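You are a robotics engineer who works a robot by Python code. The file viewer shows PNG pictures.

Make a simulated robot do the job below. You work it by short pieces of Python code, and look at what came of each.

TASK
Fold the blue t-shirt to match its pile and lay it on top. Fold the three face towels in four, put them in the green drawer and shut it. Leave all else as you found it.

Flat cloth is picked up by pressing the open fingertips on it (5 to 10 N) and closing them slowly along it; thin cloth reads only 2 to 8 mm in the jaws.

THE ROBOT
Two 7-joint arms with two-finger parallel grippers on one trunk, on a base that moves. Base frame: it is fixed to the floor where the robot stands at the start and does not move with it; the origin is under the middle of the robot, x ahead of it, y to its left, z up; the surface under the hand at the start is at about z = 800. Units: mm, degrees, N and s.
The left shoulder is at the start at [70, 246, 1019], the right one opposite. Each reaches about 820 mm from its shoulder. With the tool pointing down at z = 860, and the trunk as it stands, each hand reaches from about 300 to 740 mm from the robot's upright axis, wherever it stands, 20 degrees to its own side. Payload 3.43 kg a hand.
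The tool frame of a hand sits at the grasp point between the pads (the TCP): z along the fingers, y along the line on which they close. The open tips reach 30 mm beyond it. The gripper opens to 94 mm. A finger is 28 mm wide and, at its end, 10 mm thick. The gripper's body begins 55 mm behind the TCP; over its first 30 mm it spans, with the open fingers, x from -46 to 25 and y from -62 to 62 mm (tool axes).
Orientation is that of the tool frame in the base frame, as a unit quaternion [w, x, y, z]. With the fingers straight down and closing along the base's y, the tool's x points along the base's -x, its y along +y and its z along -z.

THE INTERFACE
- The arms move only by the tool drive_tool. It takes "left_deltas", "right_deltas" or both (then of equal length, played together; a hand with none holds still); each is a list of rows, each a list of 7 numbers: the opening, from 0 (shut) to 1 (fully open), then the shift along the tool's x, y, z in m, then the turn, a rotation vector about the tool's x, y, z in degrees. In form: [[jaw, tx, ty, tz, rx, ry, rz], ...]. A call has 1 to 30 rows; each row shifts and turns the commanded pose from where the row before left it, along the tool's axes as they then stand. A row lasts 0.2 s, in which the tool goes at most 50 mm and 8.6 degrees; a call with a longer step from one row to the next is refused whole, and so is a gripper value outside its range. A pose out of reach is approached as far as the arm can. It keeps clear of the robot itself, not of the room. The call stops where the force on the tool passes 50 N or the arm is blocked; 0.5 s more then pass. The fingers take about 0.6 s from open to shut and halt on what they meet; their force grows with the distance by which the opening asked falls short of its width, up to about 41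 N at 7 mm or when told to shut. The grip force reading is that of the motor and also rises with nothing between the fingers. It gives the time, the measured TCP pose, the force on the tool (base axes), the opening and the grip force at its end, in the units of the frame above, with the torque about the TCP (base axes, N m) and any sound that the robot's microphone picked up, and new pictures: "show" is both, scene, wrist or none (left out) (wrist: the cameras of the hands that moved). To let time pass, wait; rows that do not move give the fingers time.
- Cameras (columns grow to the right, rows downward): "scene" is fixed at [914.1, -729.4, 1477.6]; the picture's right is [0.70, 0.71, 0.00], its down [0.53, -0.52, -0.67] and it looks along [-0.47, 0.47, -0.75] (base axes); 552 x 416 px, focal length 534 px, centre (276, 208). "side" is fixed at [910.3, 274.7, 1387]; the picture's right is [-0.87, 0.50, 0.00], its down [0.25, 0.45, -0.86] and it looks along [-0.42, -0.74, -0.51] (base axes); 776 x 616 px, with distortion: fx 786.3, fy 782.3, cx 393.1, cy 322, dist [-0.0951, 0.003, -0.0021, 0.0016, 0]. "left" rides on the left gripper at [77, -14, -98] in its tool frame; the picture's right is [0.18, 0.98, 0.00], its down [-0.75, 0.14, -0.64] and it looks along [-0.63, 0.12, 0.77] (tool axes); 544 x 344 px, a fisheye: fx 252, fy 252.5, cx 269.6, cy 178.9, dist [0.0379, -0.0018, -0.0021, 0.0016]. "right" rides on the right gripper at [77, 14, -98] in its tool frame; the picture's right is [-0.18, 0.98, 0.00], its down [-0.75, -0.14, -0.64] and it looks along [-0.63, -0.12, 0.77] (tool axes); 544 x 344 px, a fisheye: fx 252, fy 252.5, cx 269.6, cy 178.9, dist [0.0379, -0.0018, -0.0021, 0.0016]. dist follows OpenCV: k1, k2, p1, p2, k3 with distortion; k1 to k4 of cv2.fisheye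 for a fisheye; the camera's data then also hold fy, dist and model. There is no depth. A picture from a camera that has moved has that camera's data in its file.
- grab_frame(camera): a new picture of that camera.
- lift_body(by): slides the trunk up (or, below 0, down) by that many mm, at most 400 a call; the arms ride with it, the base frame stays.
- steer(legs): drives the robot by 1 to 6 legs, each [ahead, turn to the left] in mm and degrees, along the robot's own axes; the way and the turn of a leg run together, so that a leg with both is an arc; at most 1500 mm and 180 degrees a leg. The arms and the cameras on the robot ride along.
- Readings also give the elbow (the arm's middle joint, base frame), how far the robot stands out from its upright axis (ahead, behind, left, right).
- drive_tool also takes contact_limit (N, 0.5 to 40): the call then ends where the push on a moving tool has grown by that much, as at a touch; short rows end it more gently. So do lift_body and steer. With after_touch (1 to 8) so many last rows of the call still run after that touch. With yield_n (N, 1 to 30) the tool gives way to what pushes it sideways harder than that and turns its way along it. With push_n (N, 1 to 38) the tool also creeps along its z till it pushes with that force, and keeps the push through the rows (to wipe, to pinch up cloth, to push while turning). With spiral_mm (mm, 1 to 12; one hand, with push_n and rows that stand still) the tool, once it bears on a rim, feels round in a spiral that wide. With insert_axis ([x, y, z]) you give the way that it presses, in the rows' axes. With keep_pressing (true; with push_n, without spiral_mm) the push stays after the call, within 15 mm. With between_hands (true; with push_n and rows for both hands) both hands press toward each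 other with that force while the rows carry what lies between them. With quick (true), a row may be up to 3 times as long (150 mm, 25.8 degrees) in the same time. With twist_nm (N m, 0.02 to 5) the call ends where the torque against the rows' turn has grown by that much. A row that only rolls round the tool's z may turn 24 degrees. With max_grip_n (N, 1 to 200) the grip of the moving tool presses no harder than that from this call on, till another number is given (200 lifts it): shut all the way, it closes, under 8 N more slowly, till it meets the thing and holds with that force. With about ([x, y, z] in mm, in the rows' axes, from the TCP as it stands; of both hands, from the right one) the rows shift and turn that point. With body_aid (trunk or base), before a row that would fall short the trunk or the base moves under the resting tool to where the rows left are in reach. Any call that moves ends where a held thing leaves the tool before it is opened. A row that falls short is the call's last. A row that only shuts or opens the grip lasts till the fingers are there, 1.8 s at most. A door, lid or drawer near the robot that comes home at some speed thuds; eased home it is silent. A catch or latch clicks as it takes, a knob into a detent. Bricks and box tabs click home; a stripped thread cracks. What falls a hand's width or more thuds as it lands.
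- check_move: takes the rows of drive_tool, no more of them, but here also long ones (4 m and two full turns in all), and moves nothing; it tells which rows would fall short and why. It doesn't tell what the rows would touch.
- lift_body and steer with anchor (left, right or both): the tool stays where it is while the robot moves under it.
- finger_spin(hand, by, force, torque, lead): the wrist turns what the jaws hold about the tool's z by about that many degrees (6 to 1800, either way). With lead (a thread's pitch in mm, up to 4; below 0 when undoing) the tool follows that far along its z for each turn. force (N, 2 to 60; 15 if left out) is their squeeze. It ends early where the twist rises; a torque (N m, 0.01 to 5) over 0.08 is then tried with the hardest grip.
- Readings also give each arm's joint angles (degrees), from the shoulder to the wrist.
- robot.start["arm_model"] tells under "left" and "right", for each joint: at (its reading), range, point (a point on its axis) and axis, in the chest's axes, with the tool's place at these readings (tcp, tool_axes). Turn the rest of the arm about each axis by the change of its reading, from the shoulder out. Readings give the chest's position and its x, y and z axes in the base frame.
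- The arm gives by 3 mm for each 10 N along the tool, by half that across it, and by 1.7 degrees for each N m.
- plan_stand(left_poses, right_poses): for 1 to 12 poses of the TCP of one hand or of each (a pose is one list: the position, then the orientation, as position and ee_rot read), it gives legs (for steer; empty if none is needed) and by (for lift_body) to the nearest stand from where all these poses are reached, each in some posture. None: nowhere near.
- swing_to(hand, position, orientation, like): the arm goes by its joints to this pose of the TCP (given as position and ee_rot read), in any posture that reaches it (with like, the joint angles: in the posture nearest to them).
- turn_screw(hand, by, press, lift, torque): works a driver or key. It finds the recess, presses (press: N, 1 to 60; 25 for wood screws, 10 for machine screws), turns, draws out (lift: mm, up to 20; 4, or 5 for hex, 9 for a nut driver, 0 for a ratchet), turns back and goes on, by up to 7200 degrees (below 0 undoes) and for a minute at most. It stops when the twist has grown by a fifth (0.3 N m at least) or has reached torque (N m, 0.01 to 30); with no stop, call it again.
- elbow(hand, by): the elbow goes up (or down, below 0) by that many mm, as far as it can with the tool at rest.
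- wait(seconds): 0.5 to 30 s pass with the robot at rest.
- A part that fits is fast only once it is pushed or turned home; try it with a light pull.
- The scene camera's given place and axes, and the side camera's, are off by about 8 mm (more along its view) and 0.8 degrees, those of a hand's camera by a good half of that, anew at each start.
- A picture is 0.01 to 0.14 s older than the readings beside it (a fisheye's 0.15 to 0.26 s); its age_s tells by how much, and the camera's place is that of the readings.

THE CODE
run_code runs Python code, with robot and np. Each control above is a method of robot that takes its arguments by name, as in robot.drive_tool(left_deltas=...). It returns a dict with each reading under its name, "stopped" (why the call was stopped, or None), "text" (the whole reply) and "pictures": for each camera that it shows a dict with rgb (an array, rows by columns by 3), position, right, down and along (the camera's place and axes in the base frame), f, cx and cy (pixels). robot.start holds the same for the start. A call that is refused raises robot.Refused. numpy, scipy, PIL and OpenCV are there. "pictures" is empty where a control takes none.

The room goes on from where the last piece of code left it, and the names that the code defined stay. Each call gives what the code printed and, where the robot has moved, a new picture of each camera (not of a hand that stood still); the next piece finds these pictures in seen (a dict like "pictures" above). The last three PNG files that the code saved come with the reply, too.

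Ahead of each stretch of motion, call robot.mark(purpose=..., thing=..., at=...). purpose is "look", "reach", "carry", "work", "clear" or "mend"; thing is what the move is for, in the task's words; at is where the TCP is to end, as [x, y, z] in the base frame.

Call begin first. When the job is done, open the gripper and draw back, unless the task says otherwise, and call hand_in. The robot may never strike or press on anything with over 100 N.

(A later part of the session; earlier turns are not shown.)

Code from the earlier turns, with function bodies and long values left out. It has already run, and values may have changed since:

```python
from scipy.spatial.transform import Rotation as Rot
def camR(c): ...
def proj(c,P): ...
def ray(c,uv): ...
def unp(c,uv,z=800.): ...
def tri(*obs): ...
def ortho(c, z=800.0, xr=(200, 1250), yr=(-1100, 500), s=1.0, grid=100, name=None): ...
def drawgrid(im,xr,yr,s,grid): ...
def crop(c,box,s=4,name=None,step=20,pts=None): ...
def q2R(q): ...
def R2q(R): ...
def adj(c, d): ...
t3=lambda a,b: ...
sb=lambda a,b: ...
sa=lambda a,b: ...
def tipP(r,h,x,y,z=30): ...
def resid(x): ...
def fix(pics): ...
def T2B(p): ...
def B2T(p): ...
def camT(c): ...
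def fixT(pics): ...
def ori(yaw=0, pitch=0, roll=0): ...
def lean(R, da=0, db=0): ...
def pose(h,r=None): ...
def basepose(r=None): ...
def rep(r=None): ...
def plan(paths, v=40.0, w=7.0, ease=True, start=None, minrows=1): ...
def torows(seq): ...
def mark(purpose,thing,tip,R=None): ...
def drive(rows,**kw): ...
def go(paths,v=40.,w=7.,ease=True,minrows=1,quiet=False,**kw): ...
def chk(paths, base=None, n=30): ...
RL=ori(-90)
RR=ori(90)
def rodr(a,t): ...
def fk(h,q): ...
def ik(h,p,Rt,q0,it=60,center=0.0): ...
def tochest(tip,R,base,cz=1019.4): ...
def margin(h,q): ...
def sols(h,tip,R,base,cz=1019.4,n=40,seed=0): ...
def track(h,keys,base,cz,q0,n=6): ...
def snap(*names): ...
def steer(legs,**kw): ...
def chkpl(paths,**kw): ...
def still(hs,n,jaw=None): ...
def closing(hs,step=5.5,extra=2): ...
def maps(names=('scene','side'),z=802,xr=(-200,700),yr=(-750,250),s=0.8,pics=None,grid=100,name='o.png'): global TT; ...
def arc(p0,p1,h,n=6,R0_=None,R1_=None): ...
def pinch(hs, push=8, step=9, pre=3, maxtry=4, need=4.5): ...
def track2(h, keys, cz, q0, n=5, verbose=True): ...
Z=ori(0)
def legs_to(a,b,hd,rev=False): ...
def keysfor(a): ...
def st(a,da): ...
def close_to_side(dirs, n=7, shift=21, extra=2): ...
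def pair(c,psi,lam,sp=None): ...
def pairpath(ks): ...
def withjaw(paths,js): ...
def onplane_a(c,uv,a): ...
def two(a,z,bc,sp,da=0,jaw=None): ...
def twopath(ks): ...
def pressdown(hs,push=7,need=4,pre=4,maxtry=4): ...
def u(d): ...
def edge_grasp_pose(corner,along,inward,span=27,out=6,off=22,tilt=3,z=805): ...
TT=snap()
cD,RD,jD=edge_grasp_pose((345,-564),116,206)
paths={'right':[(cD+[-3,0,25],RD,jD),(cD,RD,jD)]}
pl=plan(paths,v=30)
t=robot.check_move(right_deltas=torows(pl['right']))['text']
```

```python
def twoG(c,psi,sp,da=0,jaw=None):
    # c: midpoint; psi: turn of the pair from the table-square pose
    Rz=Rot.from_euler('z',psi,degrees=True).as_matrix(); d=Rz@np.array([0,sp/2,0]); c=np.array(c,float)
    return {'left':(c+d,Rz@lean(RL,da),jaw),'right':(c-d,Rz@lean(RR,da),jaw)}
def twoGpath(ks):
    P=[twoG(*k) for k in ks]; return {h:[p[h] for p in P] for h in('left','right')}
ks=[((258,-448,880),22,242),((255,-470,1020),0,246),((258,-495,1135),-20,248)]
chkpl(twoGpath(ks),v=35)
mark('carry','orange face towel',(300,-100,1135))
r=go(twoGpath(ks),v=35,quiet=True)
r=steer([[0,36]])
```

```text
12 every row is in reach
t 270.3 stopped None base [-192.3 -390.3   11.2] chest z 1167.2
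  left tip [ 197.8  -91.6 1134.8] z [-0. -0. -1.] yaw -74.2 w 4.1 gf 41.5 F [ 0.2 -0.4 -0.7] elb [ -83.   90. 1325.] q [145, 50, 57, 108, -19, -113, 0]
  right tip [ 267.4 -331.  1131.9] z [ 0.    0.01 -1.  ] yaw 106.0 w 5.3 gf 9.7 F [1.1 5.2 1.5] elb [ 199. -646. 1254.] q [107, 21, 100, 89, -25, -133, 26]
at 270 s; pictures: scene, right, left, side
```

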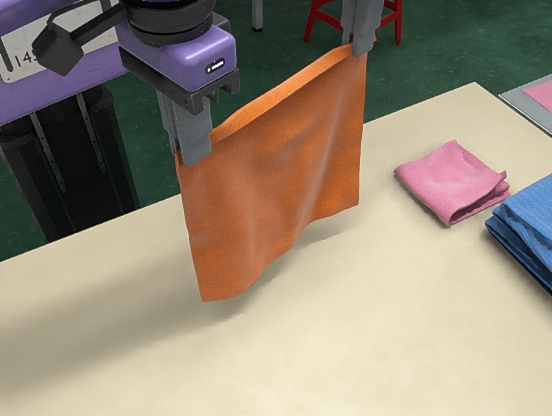

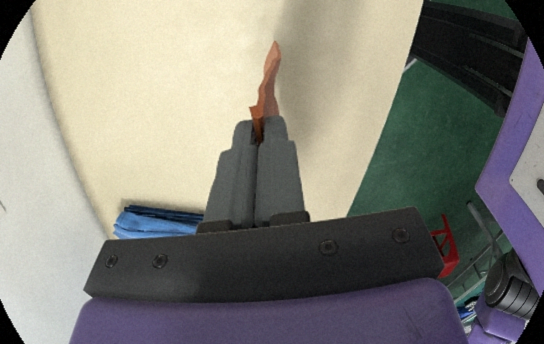

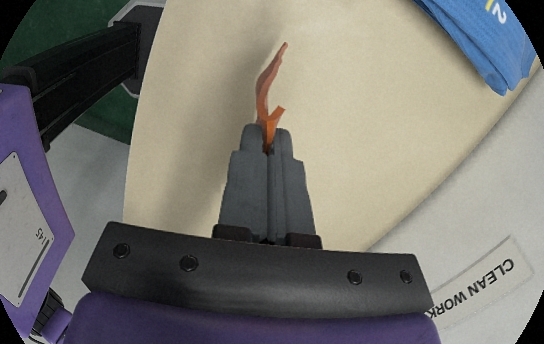

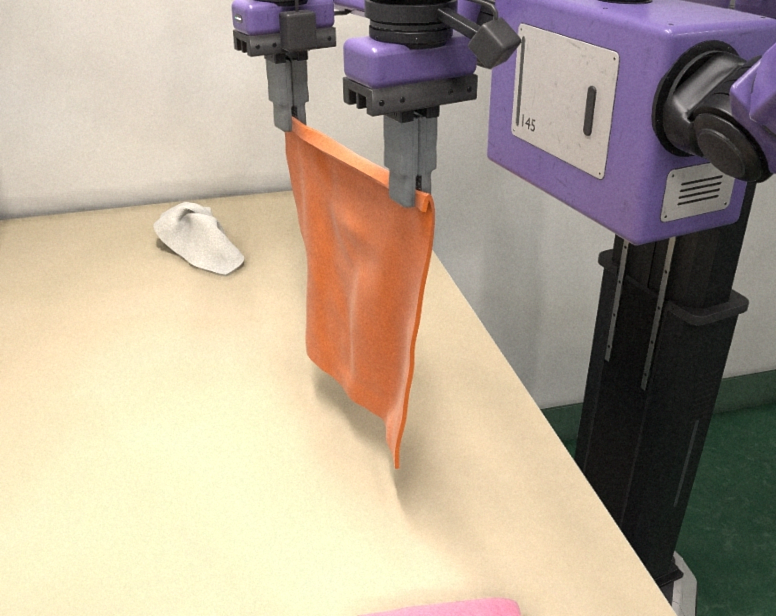

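```python
bc,sp=-215,249
ks=[((330,bc,1122),5,sp,6),((392,bc,1080),0,sp,10),((367,bc,1058),0,sp,10),((290,bc,1010),0,sp,8),((200,bc,935),0,sp,4),((138,bc,874),0,sp,0)]
chkpl(twoGpath(ks),v=28)
mark('work','orange face towel',(138,bc+sp/2,874))
r=go(twoGpath(ks),v=28)
maps(('scene','left','right'),z=804,xr=(80,440),yr=(-415,-15),s=1.35,grid=50)
```

```text
21 every row is in reach
t 279.3 stopped None base [-192.3 -390.3   11.2] chest z 1167.5
  left tip [137.6 -90.5 874. ] z [ 0.  0. -1.] yaw -89.9 w 4.1 gf 40.8 F [-0.  -0.3 -0.3] elb [ -81.  134. 1215.] q [116, 64, 48, 130, -70, -82, -15]
  right tip [ 138.1 -338.9  873.5] z [ 0.  0. -1.] yaw 90.2 w 5.3 gf 9.8 F [1.4 4.  1.3] elb [ 204. -668. 1113.] q [79, 26, 86, 121, -69, -106, 50]
   ["left joints allow a turn about the tool's z of: [160.0, -290.0]", "right joints allow a turn about the tool's z of: [130.0, -240.0]"]
  rows 21 err {'left': array([-0.4, -0. ,  0. ]), 'right': array([ 0.1,  0.6, -0.5])}
at 279 s; pictures: scene, right, left, side, o.png
```

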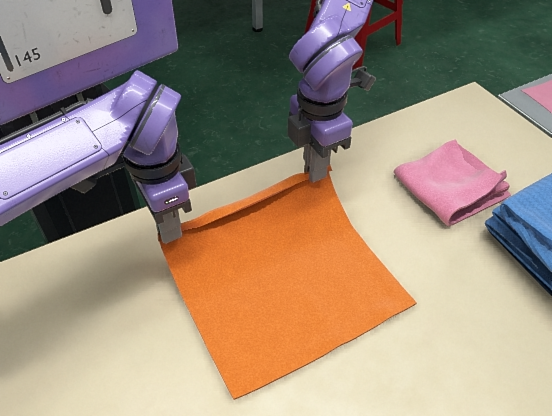

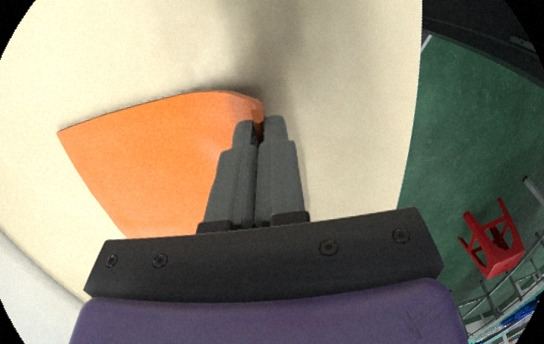

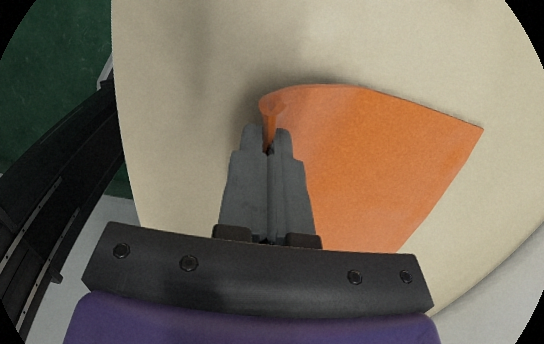

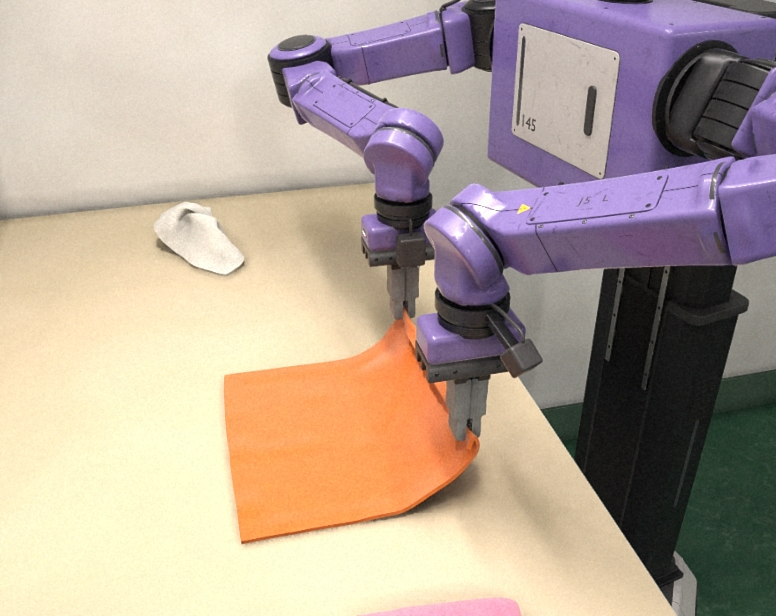

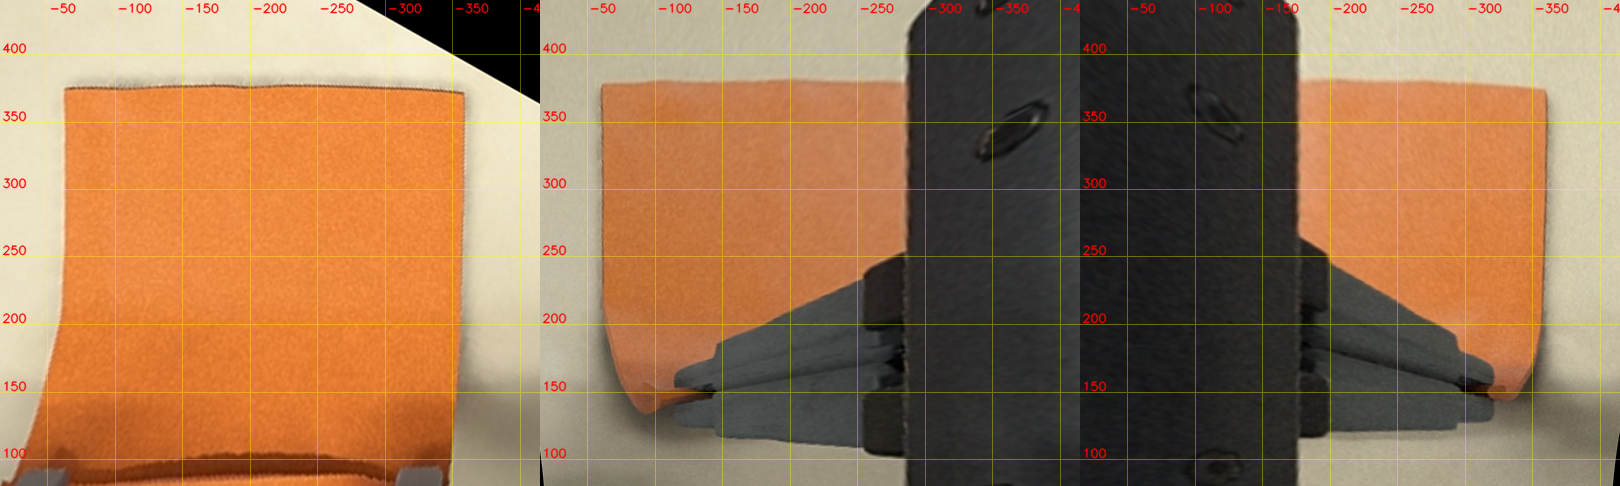

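```python
bc=-212
ks=[((195,bc-1,905),0,249,5),((265,bc,902),-0.5,250,10),((324,bc,864),-0.9,250,12),((352,bc,817),-0.9,250,10)]
chkpl(twoGpath(ks),v=24)
mark('work','orange face towel',(354,-87,817))
r=go(twoGpath(ks),v=24)
maps(('scene','left','right'),z=808,xr=(170,440),yr=(-415,-15),s=1.35,grid=50)
```

```text
13 every row is in reach
t 282.7 stopped None base [-192.3 -390.3   11.2] chest z 1167.5
  left tip [353.  -87.9 816. ] z [ 0.17 -0.01 -0.99] yaw -90.7 w 4.1 gf 40.8 F [-0.1 -1.8 -0.2] elb [  47.   53. 1178.] q [96, 35, 59, 83, -69, -65, -37]
  right tip [ 350.2 -338.3  816.9] z [ 0.17 -0.   -0.98] yaw 89.0 w 5.3 gf 9.1 F [1.2 5.  1.5] elb [ 198. -650. 1079.] q [71, 22, 92, 85, -87, -98, 17]
   ["left joints allow a turn about the tool's z of: [140.0, -280.0]", "right joints allow a turn about the tool's z of: [150.0, -180.0]"]
  rows 13 err {'left': array([-0.9, -0.9, -1. ]), 'right': array([ 0.1, -1.3, -0.1])}
at 283 s; pictures: scene, right, left, side, o.png
```

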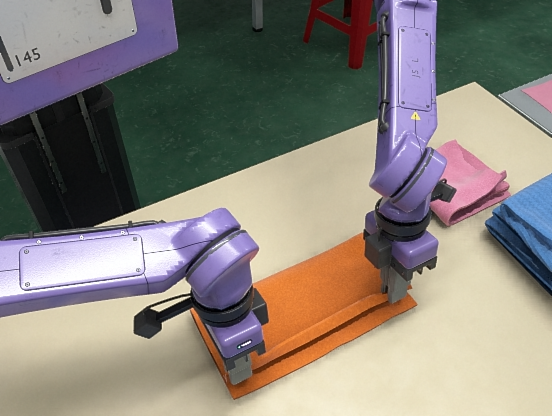

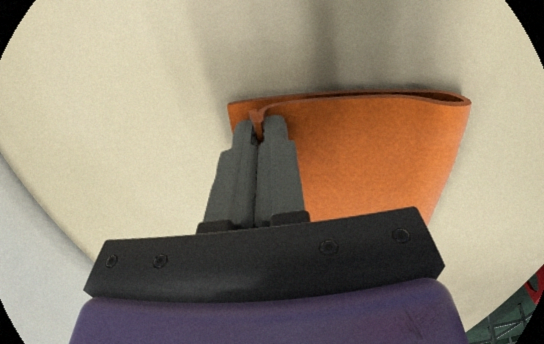

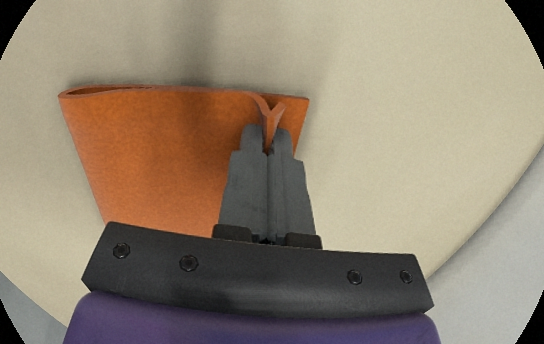

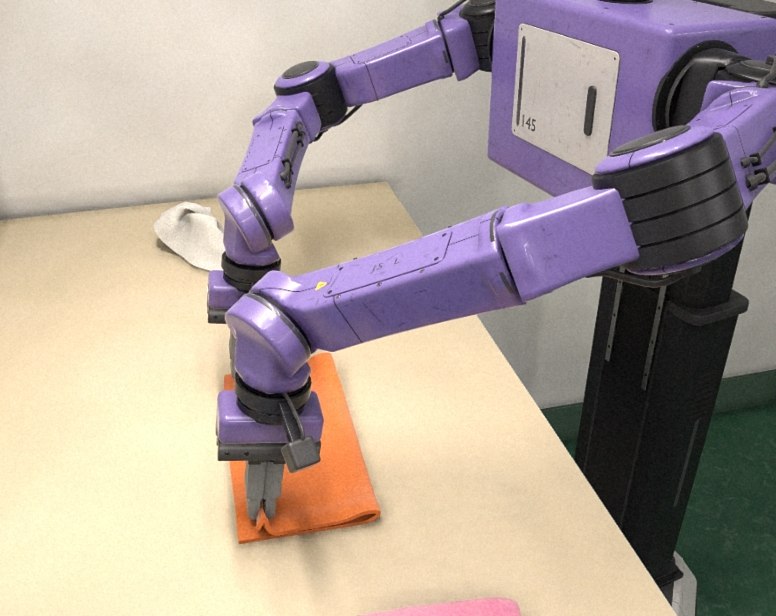

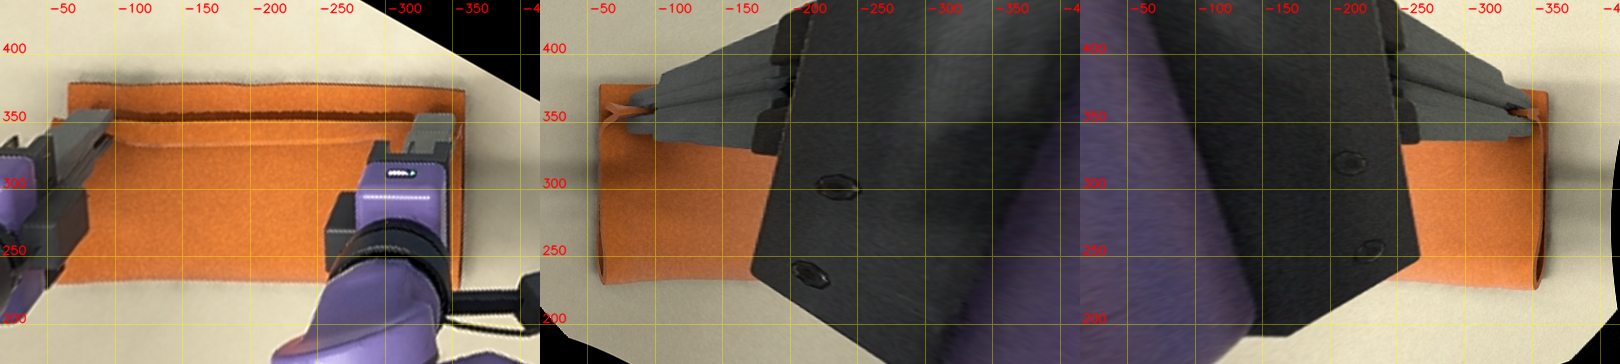

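```python
mark('clear','orange face towel',(368,-88,850))
r=go(twoGpath([((357,bc,815),-0.9,250,8)]),minrows=1,ease=False,quiet=True)
r=go(twoGpath([((358,bc,815),-0.9,250,8,22)]),minrows=3,ease=False,quiet=True)
mark('reach','orange face towel',(300,-345,805))
REL=lean(Z,0,5)
paths={'left':[((366,-89,835),lean(RL,6),26),((345,-170,885),ori(-60),32),((305,-325,875),ori(-12),34),((300,-345,840),REL,34)],
       'right':[((363,-339,835),lean(RR,6),26),((330,-440,895),ori(85),32),((250,-590,930),ori(70),34),((235,-610,935),ori(65),34)]}
chkpl(paths,w=8.3)
r=go(paths,w=8.3)
maps(('scene','left'),z=808,xr=(170,440),yr=(-415,-15),s=2,grid=50)
```

```text
13 every row is in reach
t 287.7 stopped None base [-192.3 -390.3   11.2] chest z 1167.6
  left tip [ 301.3 -345.3  839.7] z [ 0.    0.09 -1.  ] yaw 0.3 w 33.1 gf 0.0 F [-0.3 -0.3  0. ] elb [ 111. -155. 1238.] q [109, -10, 46, 74, -37, -69, 74]
  right tip [ 235.3 -610.3  935.8] z [-0. -0. -1.] yaw 65.0 w 33.1 gf 0.1 F [0.8 3.  1. ] elb [  44. -885. 1160.] q [80, 82, 98, 131, -57, -109, 30]
   ["left joints allow a turn about the tool's z of: [270.0, -90.0]", "right joints allow a turn about the tool's z of: [140.0, -200.0]"]
  rows 13 err {'left': array([ 1.3, -0.3, -0.3]), 'right': array([ 0.3, -0.3,  0.8])}
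at 288 s; pictures: scene, right, left, side, o.png
```

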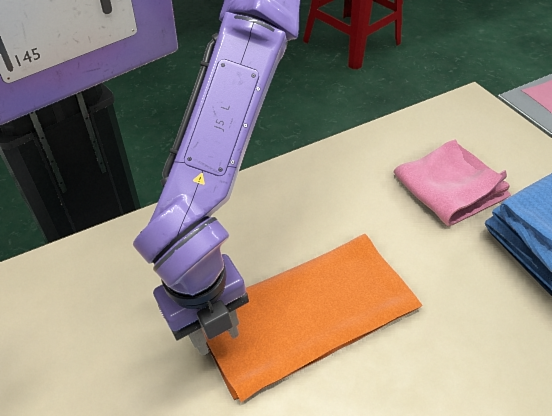

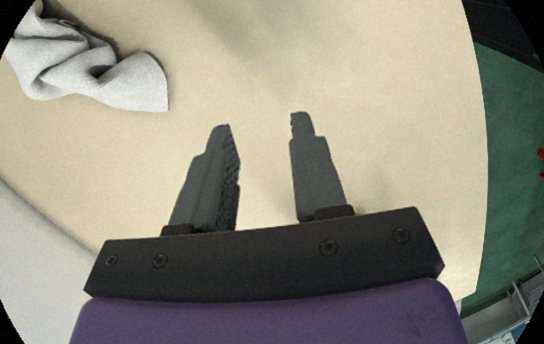

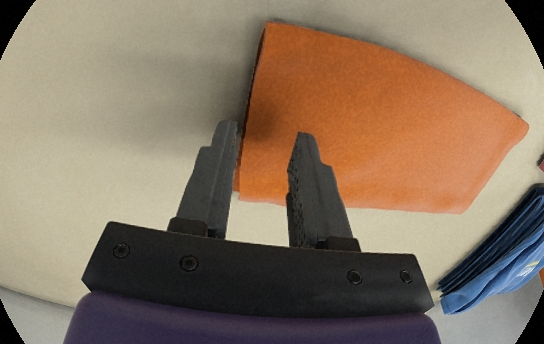

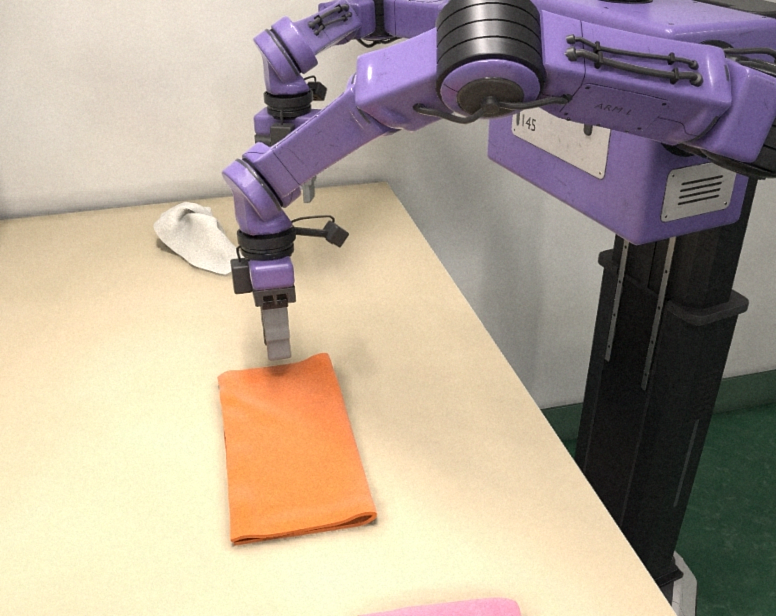

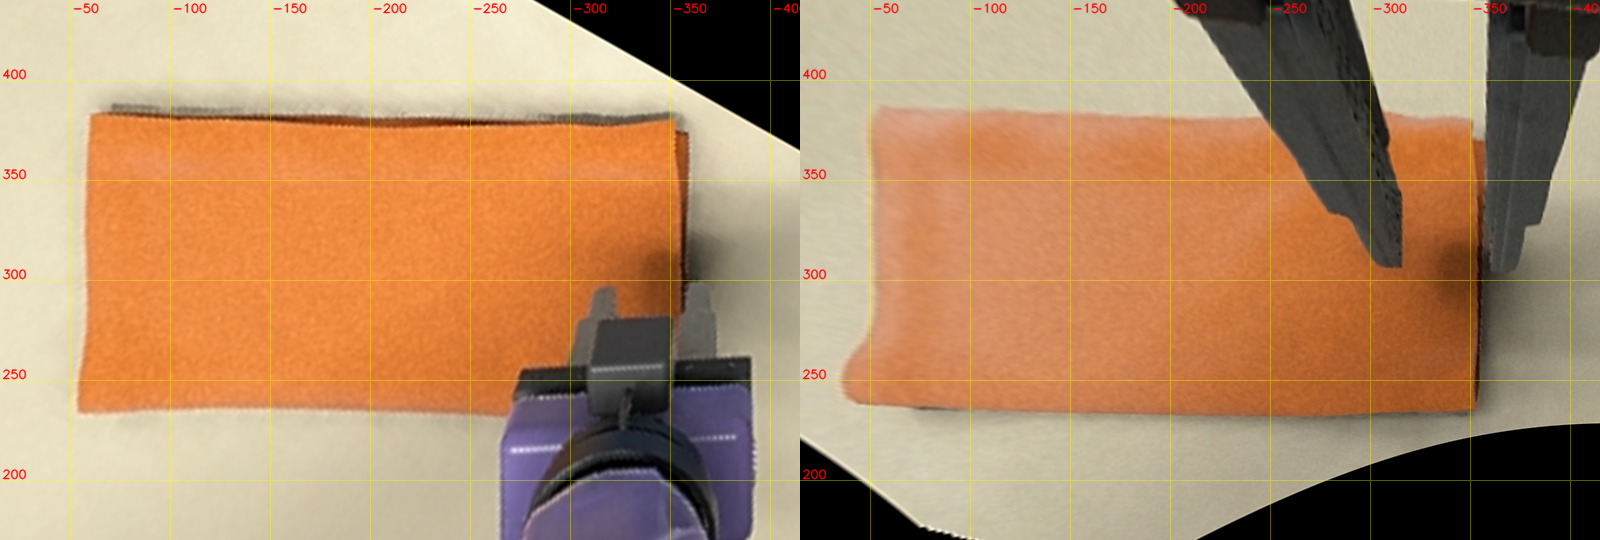

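```python
r=go({'left':[((306,-344.5,806),REL,34)]},v=20,quiet=True)
mark('work','orange face towel',(306,-80,824))
r=pressdown(['left'])
r=drive(close_to_side({'left':[0,1,0]},n=5,shift=13,extra=1),push_n=7); rep()
if r['left_grip_width']>6.5:
    arcL=[((306,-318,850),lean(Z,0,2)),((306,-270,897),lean(Z,0,-9)),((306,-206,912),lean(Z,0,-21)),((307,-140,892),lean(Z,0,-34)),((307,-98,856),lean(Z,0,-44)),((307,-82,827),lean(Z,0,-50))]
    chkpl({'left':arcL},v=24)
    r=go({'left':arcL},v=24)
    maps(('scene','side','left'),z=812,xr=(190,440),yr=(-270,-10),s=2,grid=50)
```

```text
press {'left': 2.5} {'left': array([ 305.5, -345.1,  805. ])}
  press {'left': 4.8} {'left': array([ 305.5, -345.1,  804.3])}
t 297.1 stopped None base [-192.3 -390.3   11.2] chest z 1167.6
  left tip [ 306.6 -333.4  806.1] z [ 0.    0.09 -1.  ] yaw 0.2 w 7.0 gf 11.7 F [-0.6 -2.3  6.7] elb [ 115. -154. 1217.] q [104, -10, 43, 71, -39, -65, 71]
  right tip [ 235.1 -610.8  935.9] z [-0. -0. -1.] yaw 65.0 w 33.1 gf 0.0 F [1.1 3.  0.9] elb [  45. -885. 1160.] q [80, 82, 98, 131, -57, -109, 30]
   ['left_mean force: [-1.12, -2.24, 6.67]', 'right_mean force: [1.79, 2.69, 0.97]', "left joints allow a turn about the tool's z of: [260.0, -90.0]"]
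17 every row is in reach
t 301.1 stopped None base [-192.3 -390.3   11.2] chest z 1167.4
  left tip [307.  -80.3 823.6] z [-0.01 -0.77 -0.64] yaw 0.0 w 2.6 gf 41.0 F [0.  0.7 1.7] elb [  11.   84. 1122.] q [82, 44, 66, 61, -2, -82, 3]
  right tip [ 235.7 -610.3  935.8] z [-0. -0. -1.] yaw 65.0 w 33.1 gf 0.0 F [0.8 2.8 0.8] elb [  45. -885. 1160.] q [80, 82, 98, 131, -57, -109, 30]
   ["left joints allow a turn about the tool's z of: [190.0, -190.0]"]
  rows 17 err {'left': array([-0. ,  1.7, -3.4])}
at 301 s; pictures: scene, left, side, o.png
```

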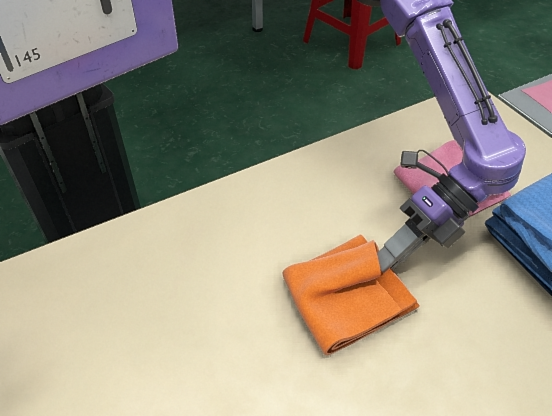

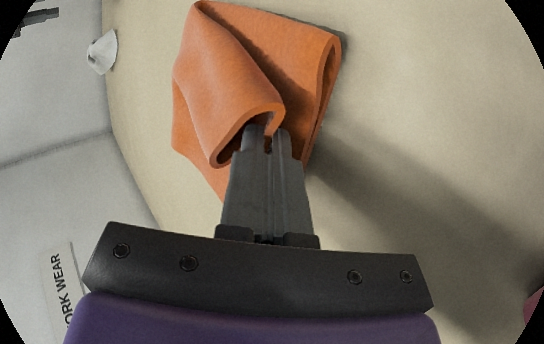

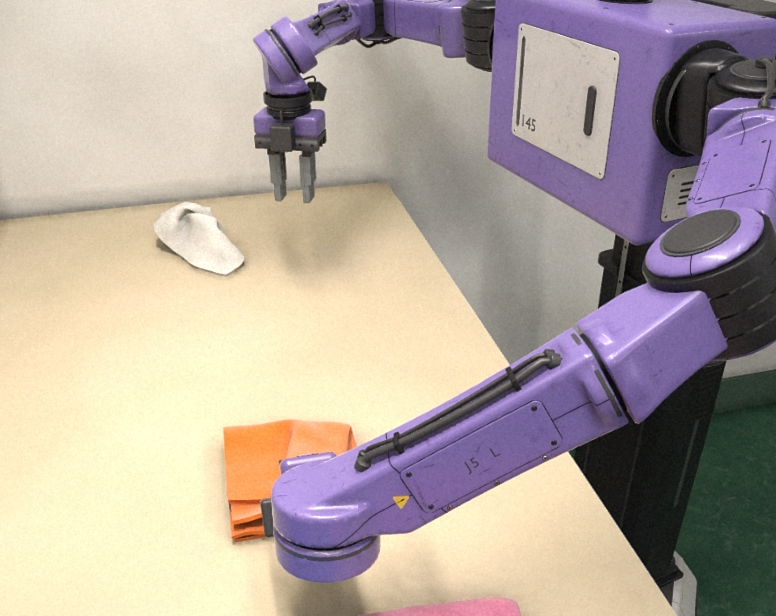

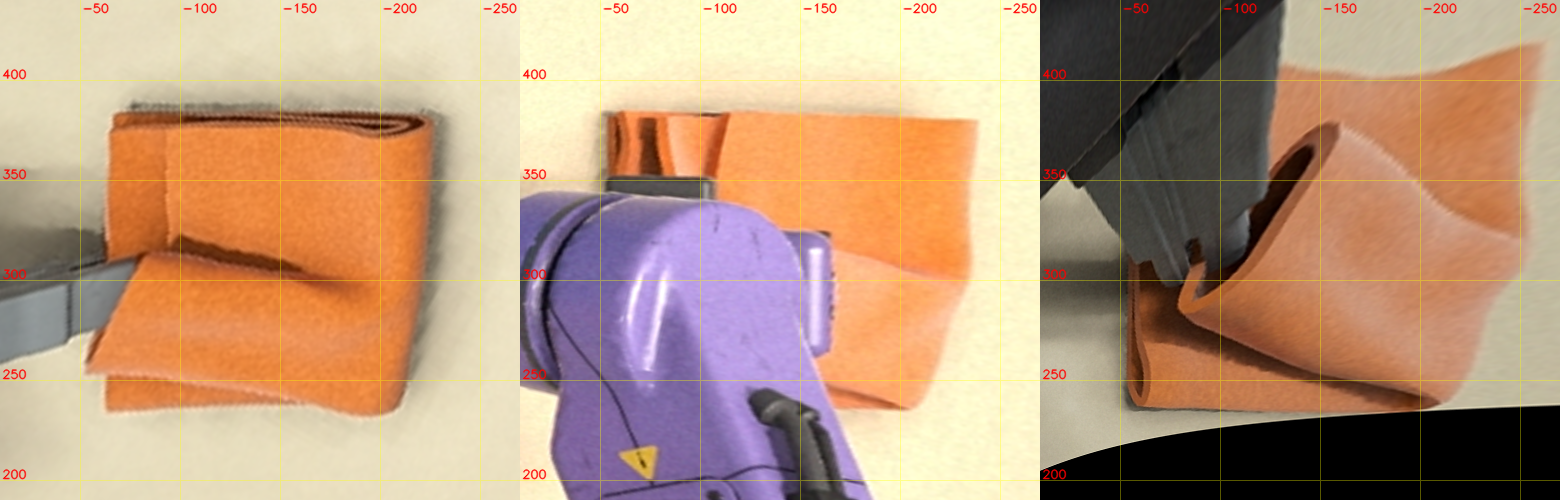

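```python
crop(TT['scene'],(270,215,440,370),7,'a.png'); crop(TT['left'],(160,0,360,210),5,'b.png'); crop(TT['side'],(210,410,380,550),6,'c.png')
```

```text
at 301 s; pictures: a.png, b.png, c.png
```

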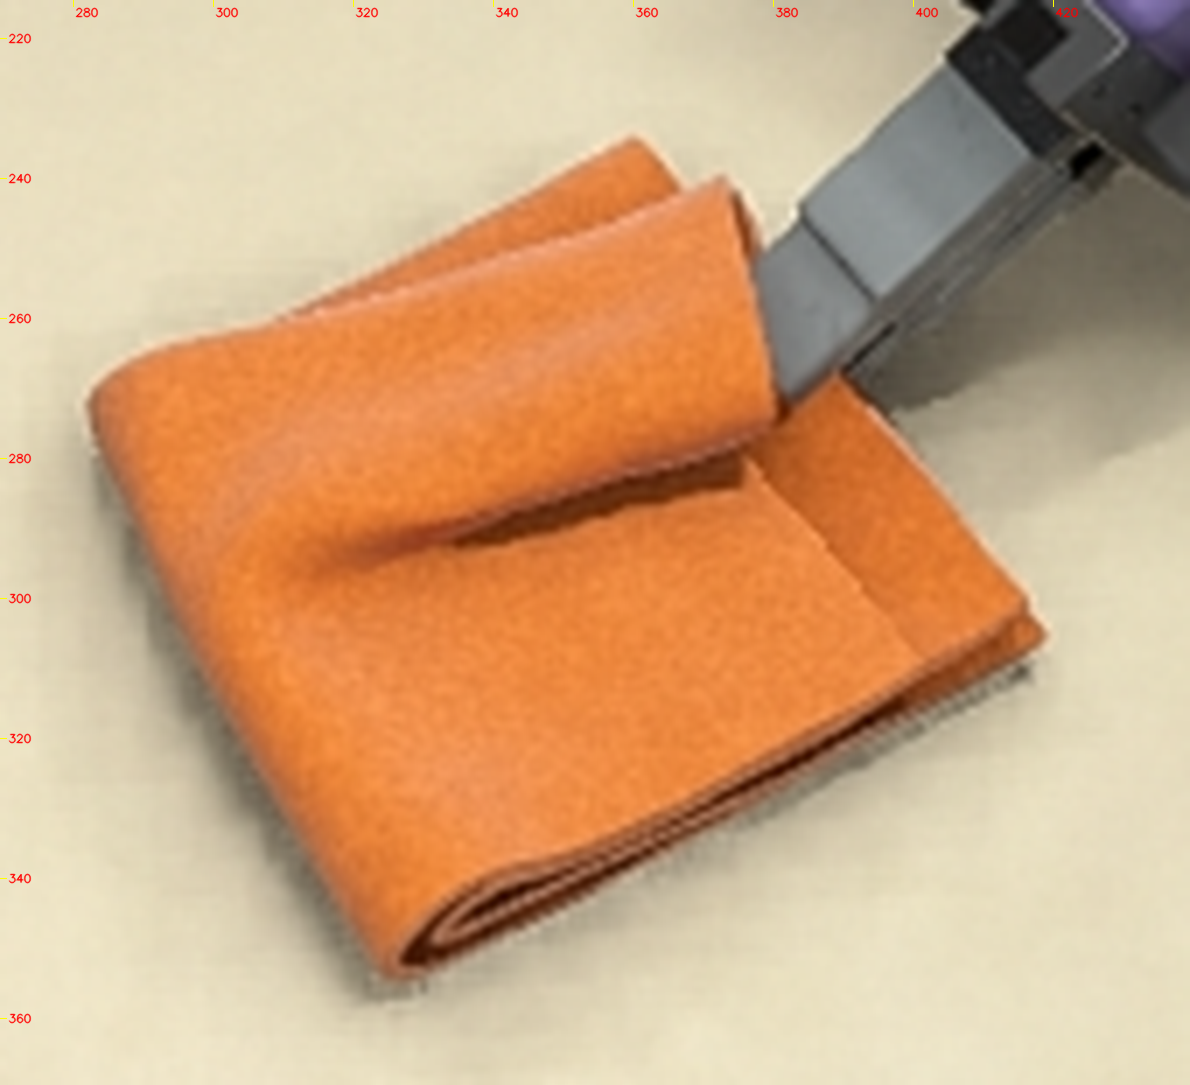

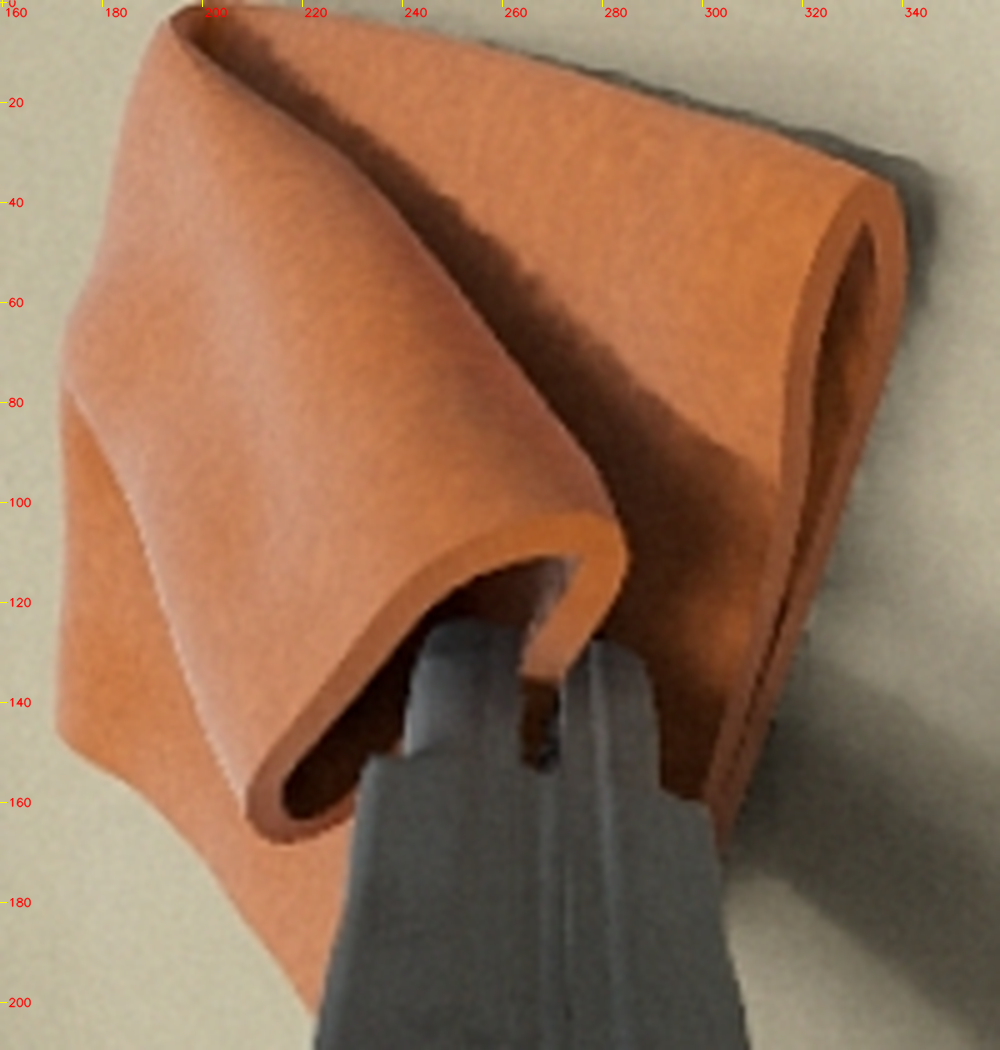

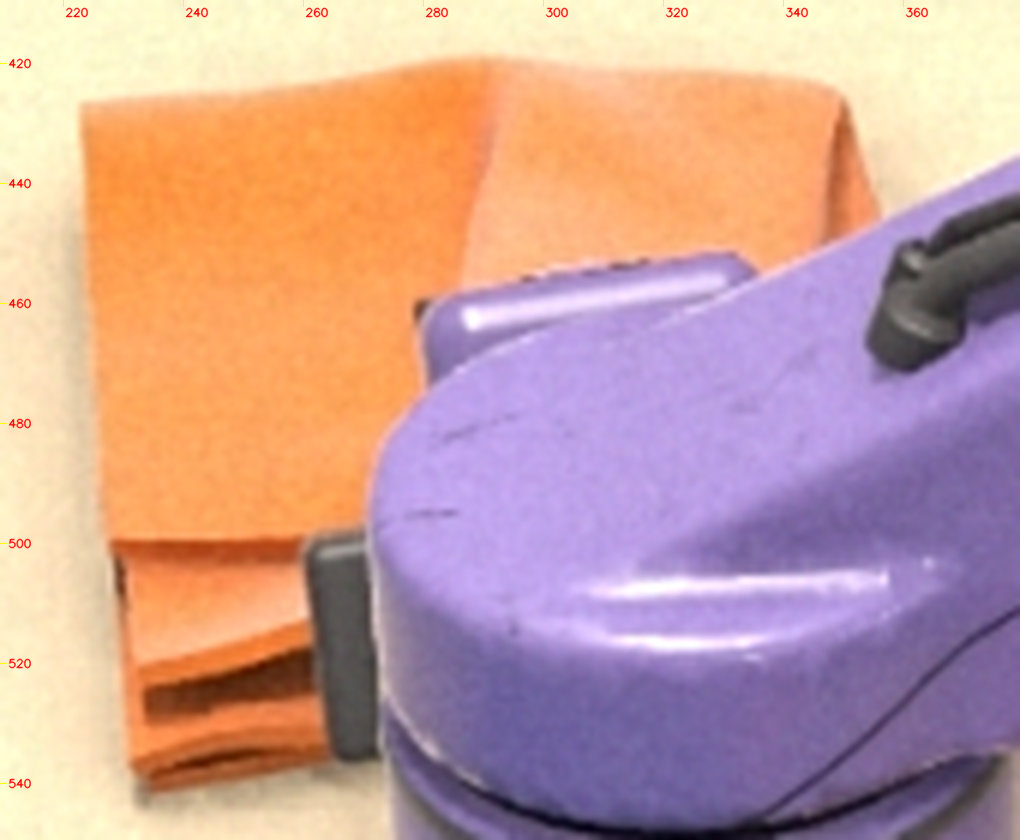

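```python
mark('mend','orange face towel',(268,-72,825))
R50=lean(Z,0,-50)
r=go({'left':[((308,-66,824),R50)]},v=8,ease=False,quiet=True)
r=go({'left':[((308,-66,824),R50,14)]},minrows=2,ease=False,quiet=True)
r=go({'left':[((285,-68,823),R50,14),((264,-68,822),R50,14)]},v=10)
TT=snap(); crop(TT['scene'],(270,215,440,370),5,'a.png')
```

```text
t 304.4 stopped None base [-192.3 -390.3   11.2] chest z 1167.4
  left tip [264.2 -68.4 822.6] z [ 0.01 -0.76 -0.65] yaw 0.2 w 13.7 gf 0.0 F [0.7 0.8 1.6] elb [ -26.  113. 1135.] q [84, 54, 63, 74, -6, -76, 1]
  right tip [ 235.7 -610.2  935.8] z [-0. -0. -1.] yaw 65.0 w 33.1 gf 0.1 F [1.2 2.8 0.7] elb [  45. -885. 1160.] q [80, 82, 98, 131, -57, -109, 30]
   ["left joints allow a turn about the tool's z of: [190.0, -200.0]"]
  rows 6 err {'left': array([ 0.2, -0.4,  0.6])}
at 304 s; pictures: scene, left, side, a.png
```

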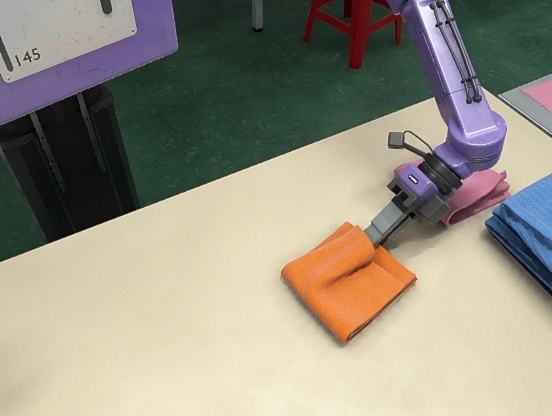

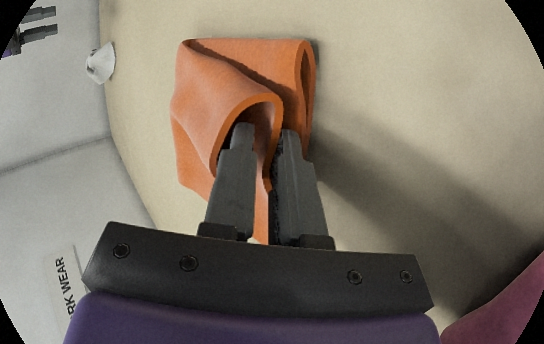

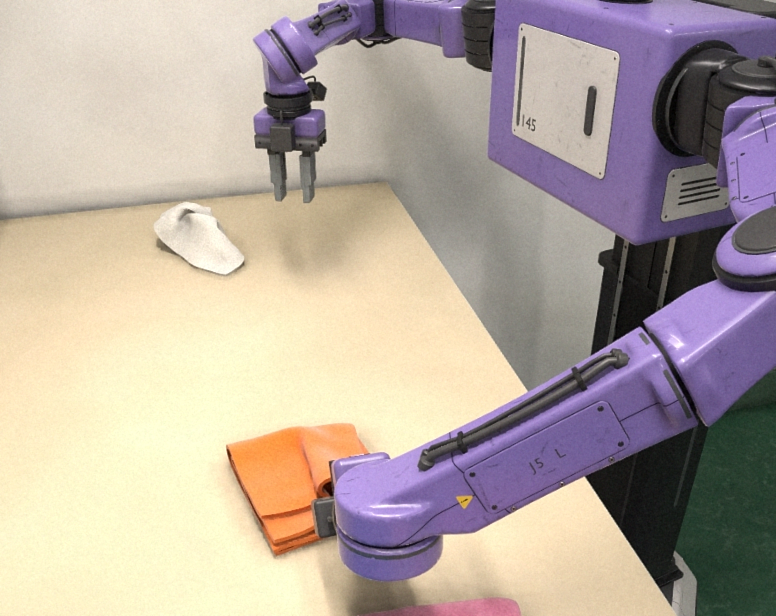

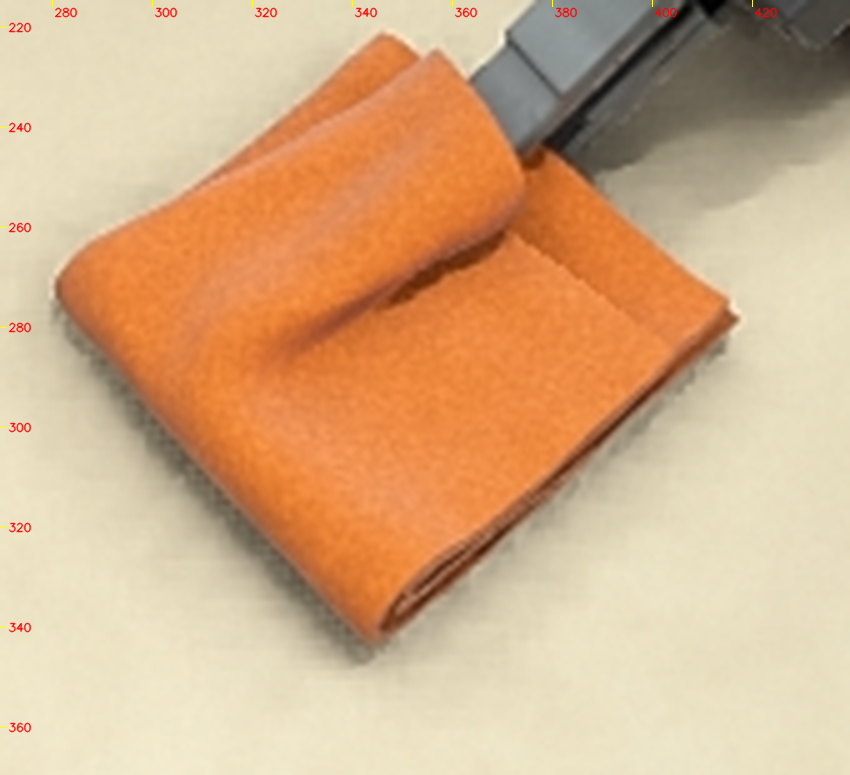

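```python
maps(('scene','side'),z=818,xr=(170,420),yr=(-250,-10),s=3,grid=50,pics=TT)
print(tri((TT['scene'],(356.5,224.5)),(TT['left'],(275,98))),tri((TT['scene'],(374,248)),(TT['left'],(217,176))))
```

```text
(array([228. , -64.4, 827.2]), array([3.8, 3.8])) (array([286.8, -80.1, 845.3]), array([1.3, 1.3]))
at 304 s; pictures: o.png
```

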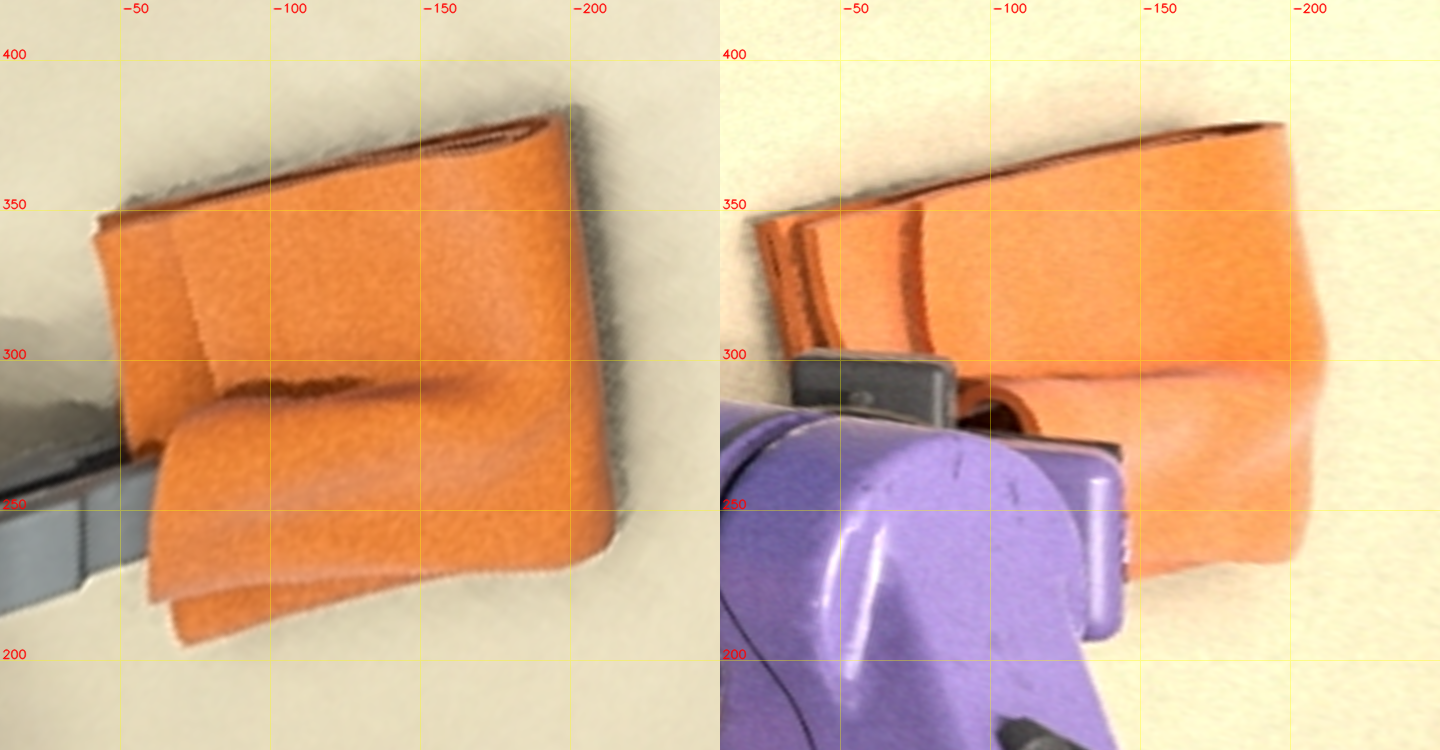

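```python
Rpin=ori(100,36)
paths={'right':[((290,-400,930),ori(85,18),36),((335,-175,870),Rpin,36),((342,-150,824),Rpin,36)]}
pl=plan(paths,v=40); t=robot.check_move(right_deltas=torows(pl['right']))['text']; print(t)
if 'every row' in t:
    mark('mend','orange face towel',(342,-148,815))
    r=go(paths,v=40,quiet=True)
    r=go({'right':[((342,-150,810),Rpin)]},v=4,ease=False,contact_limit=4)
    r=go({'left':[((232,-74,820),R50,14)]},v=8)
    TT=snap(); crop(TT['scene'],(260,200,440,370),5,'a.png')
```

```text
every row is in reach
t 309.2 stopped stopped in row 5 (right hand): the force on the tool changed by as much as was asked; the commanded pose now lies on the row's line, as far along as the tool got base [-192.3 -390.3   11.2] chest z 1167.3
  left tip [263.7 -68.8 822.6] z [ 0.   -0.76 -0.65] yaw 0.3 w 13.7 gf 0.1 F [-0.4  0.2  2.2] elb [ -28.  113. 1132.] q [83, 54, 65, 74, -8, -76, 2]
  right tip [ 341.7 -149.6  820.3] z [-0.1   0.58 -0.81] yaw 100.0 w 36.0 gf 0.1 F [ 0.1 -0.1  2.5] elb [ 176. -551. 1043.] q [63, 2, 106, 53, -75, -69, -30]
   ["right joints allow a turn about the tool's z of: [210.0, -140.0]", "stopped in row 5 (right hand): the force on the tool changed by as much as was asked; the commanded pose now lies on the row's line, as far along as the tool got"]
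  rows 5 err {'right': array([-0.3,  0.4, 10.3])}
t 311.0 stopped None base [-192.3 -390.3   11.2] chest z 1167.3
  left tip [232.1 -73.9 820.5] z [ 0.   -0.76 -0.64] yaw -0.0 w 13.7 gf 0.1 F [1.2 0.4 2.4] elb [ -53.  126. 1137.] q [84, 60, 63, 82, -10, -72, 1]
  right tip [ 341.6 -149.5  820.4] z [-0.1   0.58 -0.81] yaw 100.1 w 36.0 gf 0.0 F [-0.3 -0.1  2.5] elb [ 176. -551. 1043.] q [63, 2, 106, 53, -75, -69, -30]
   ["left joints allow a turn about the tool's z of: [190.0, -210.0]"]
  rows 6 err {'left': array([0.1, 0.1, 0.5])}
at 311 s; pictures: scene, right, left, side, a.png
```

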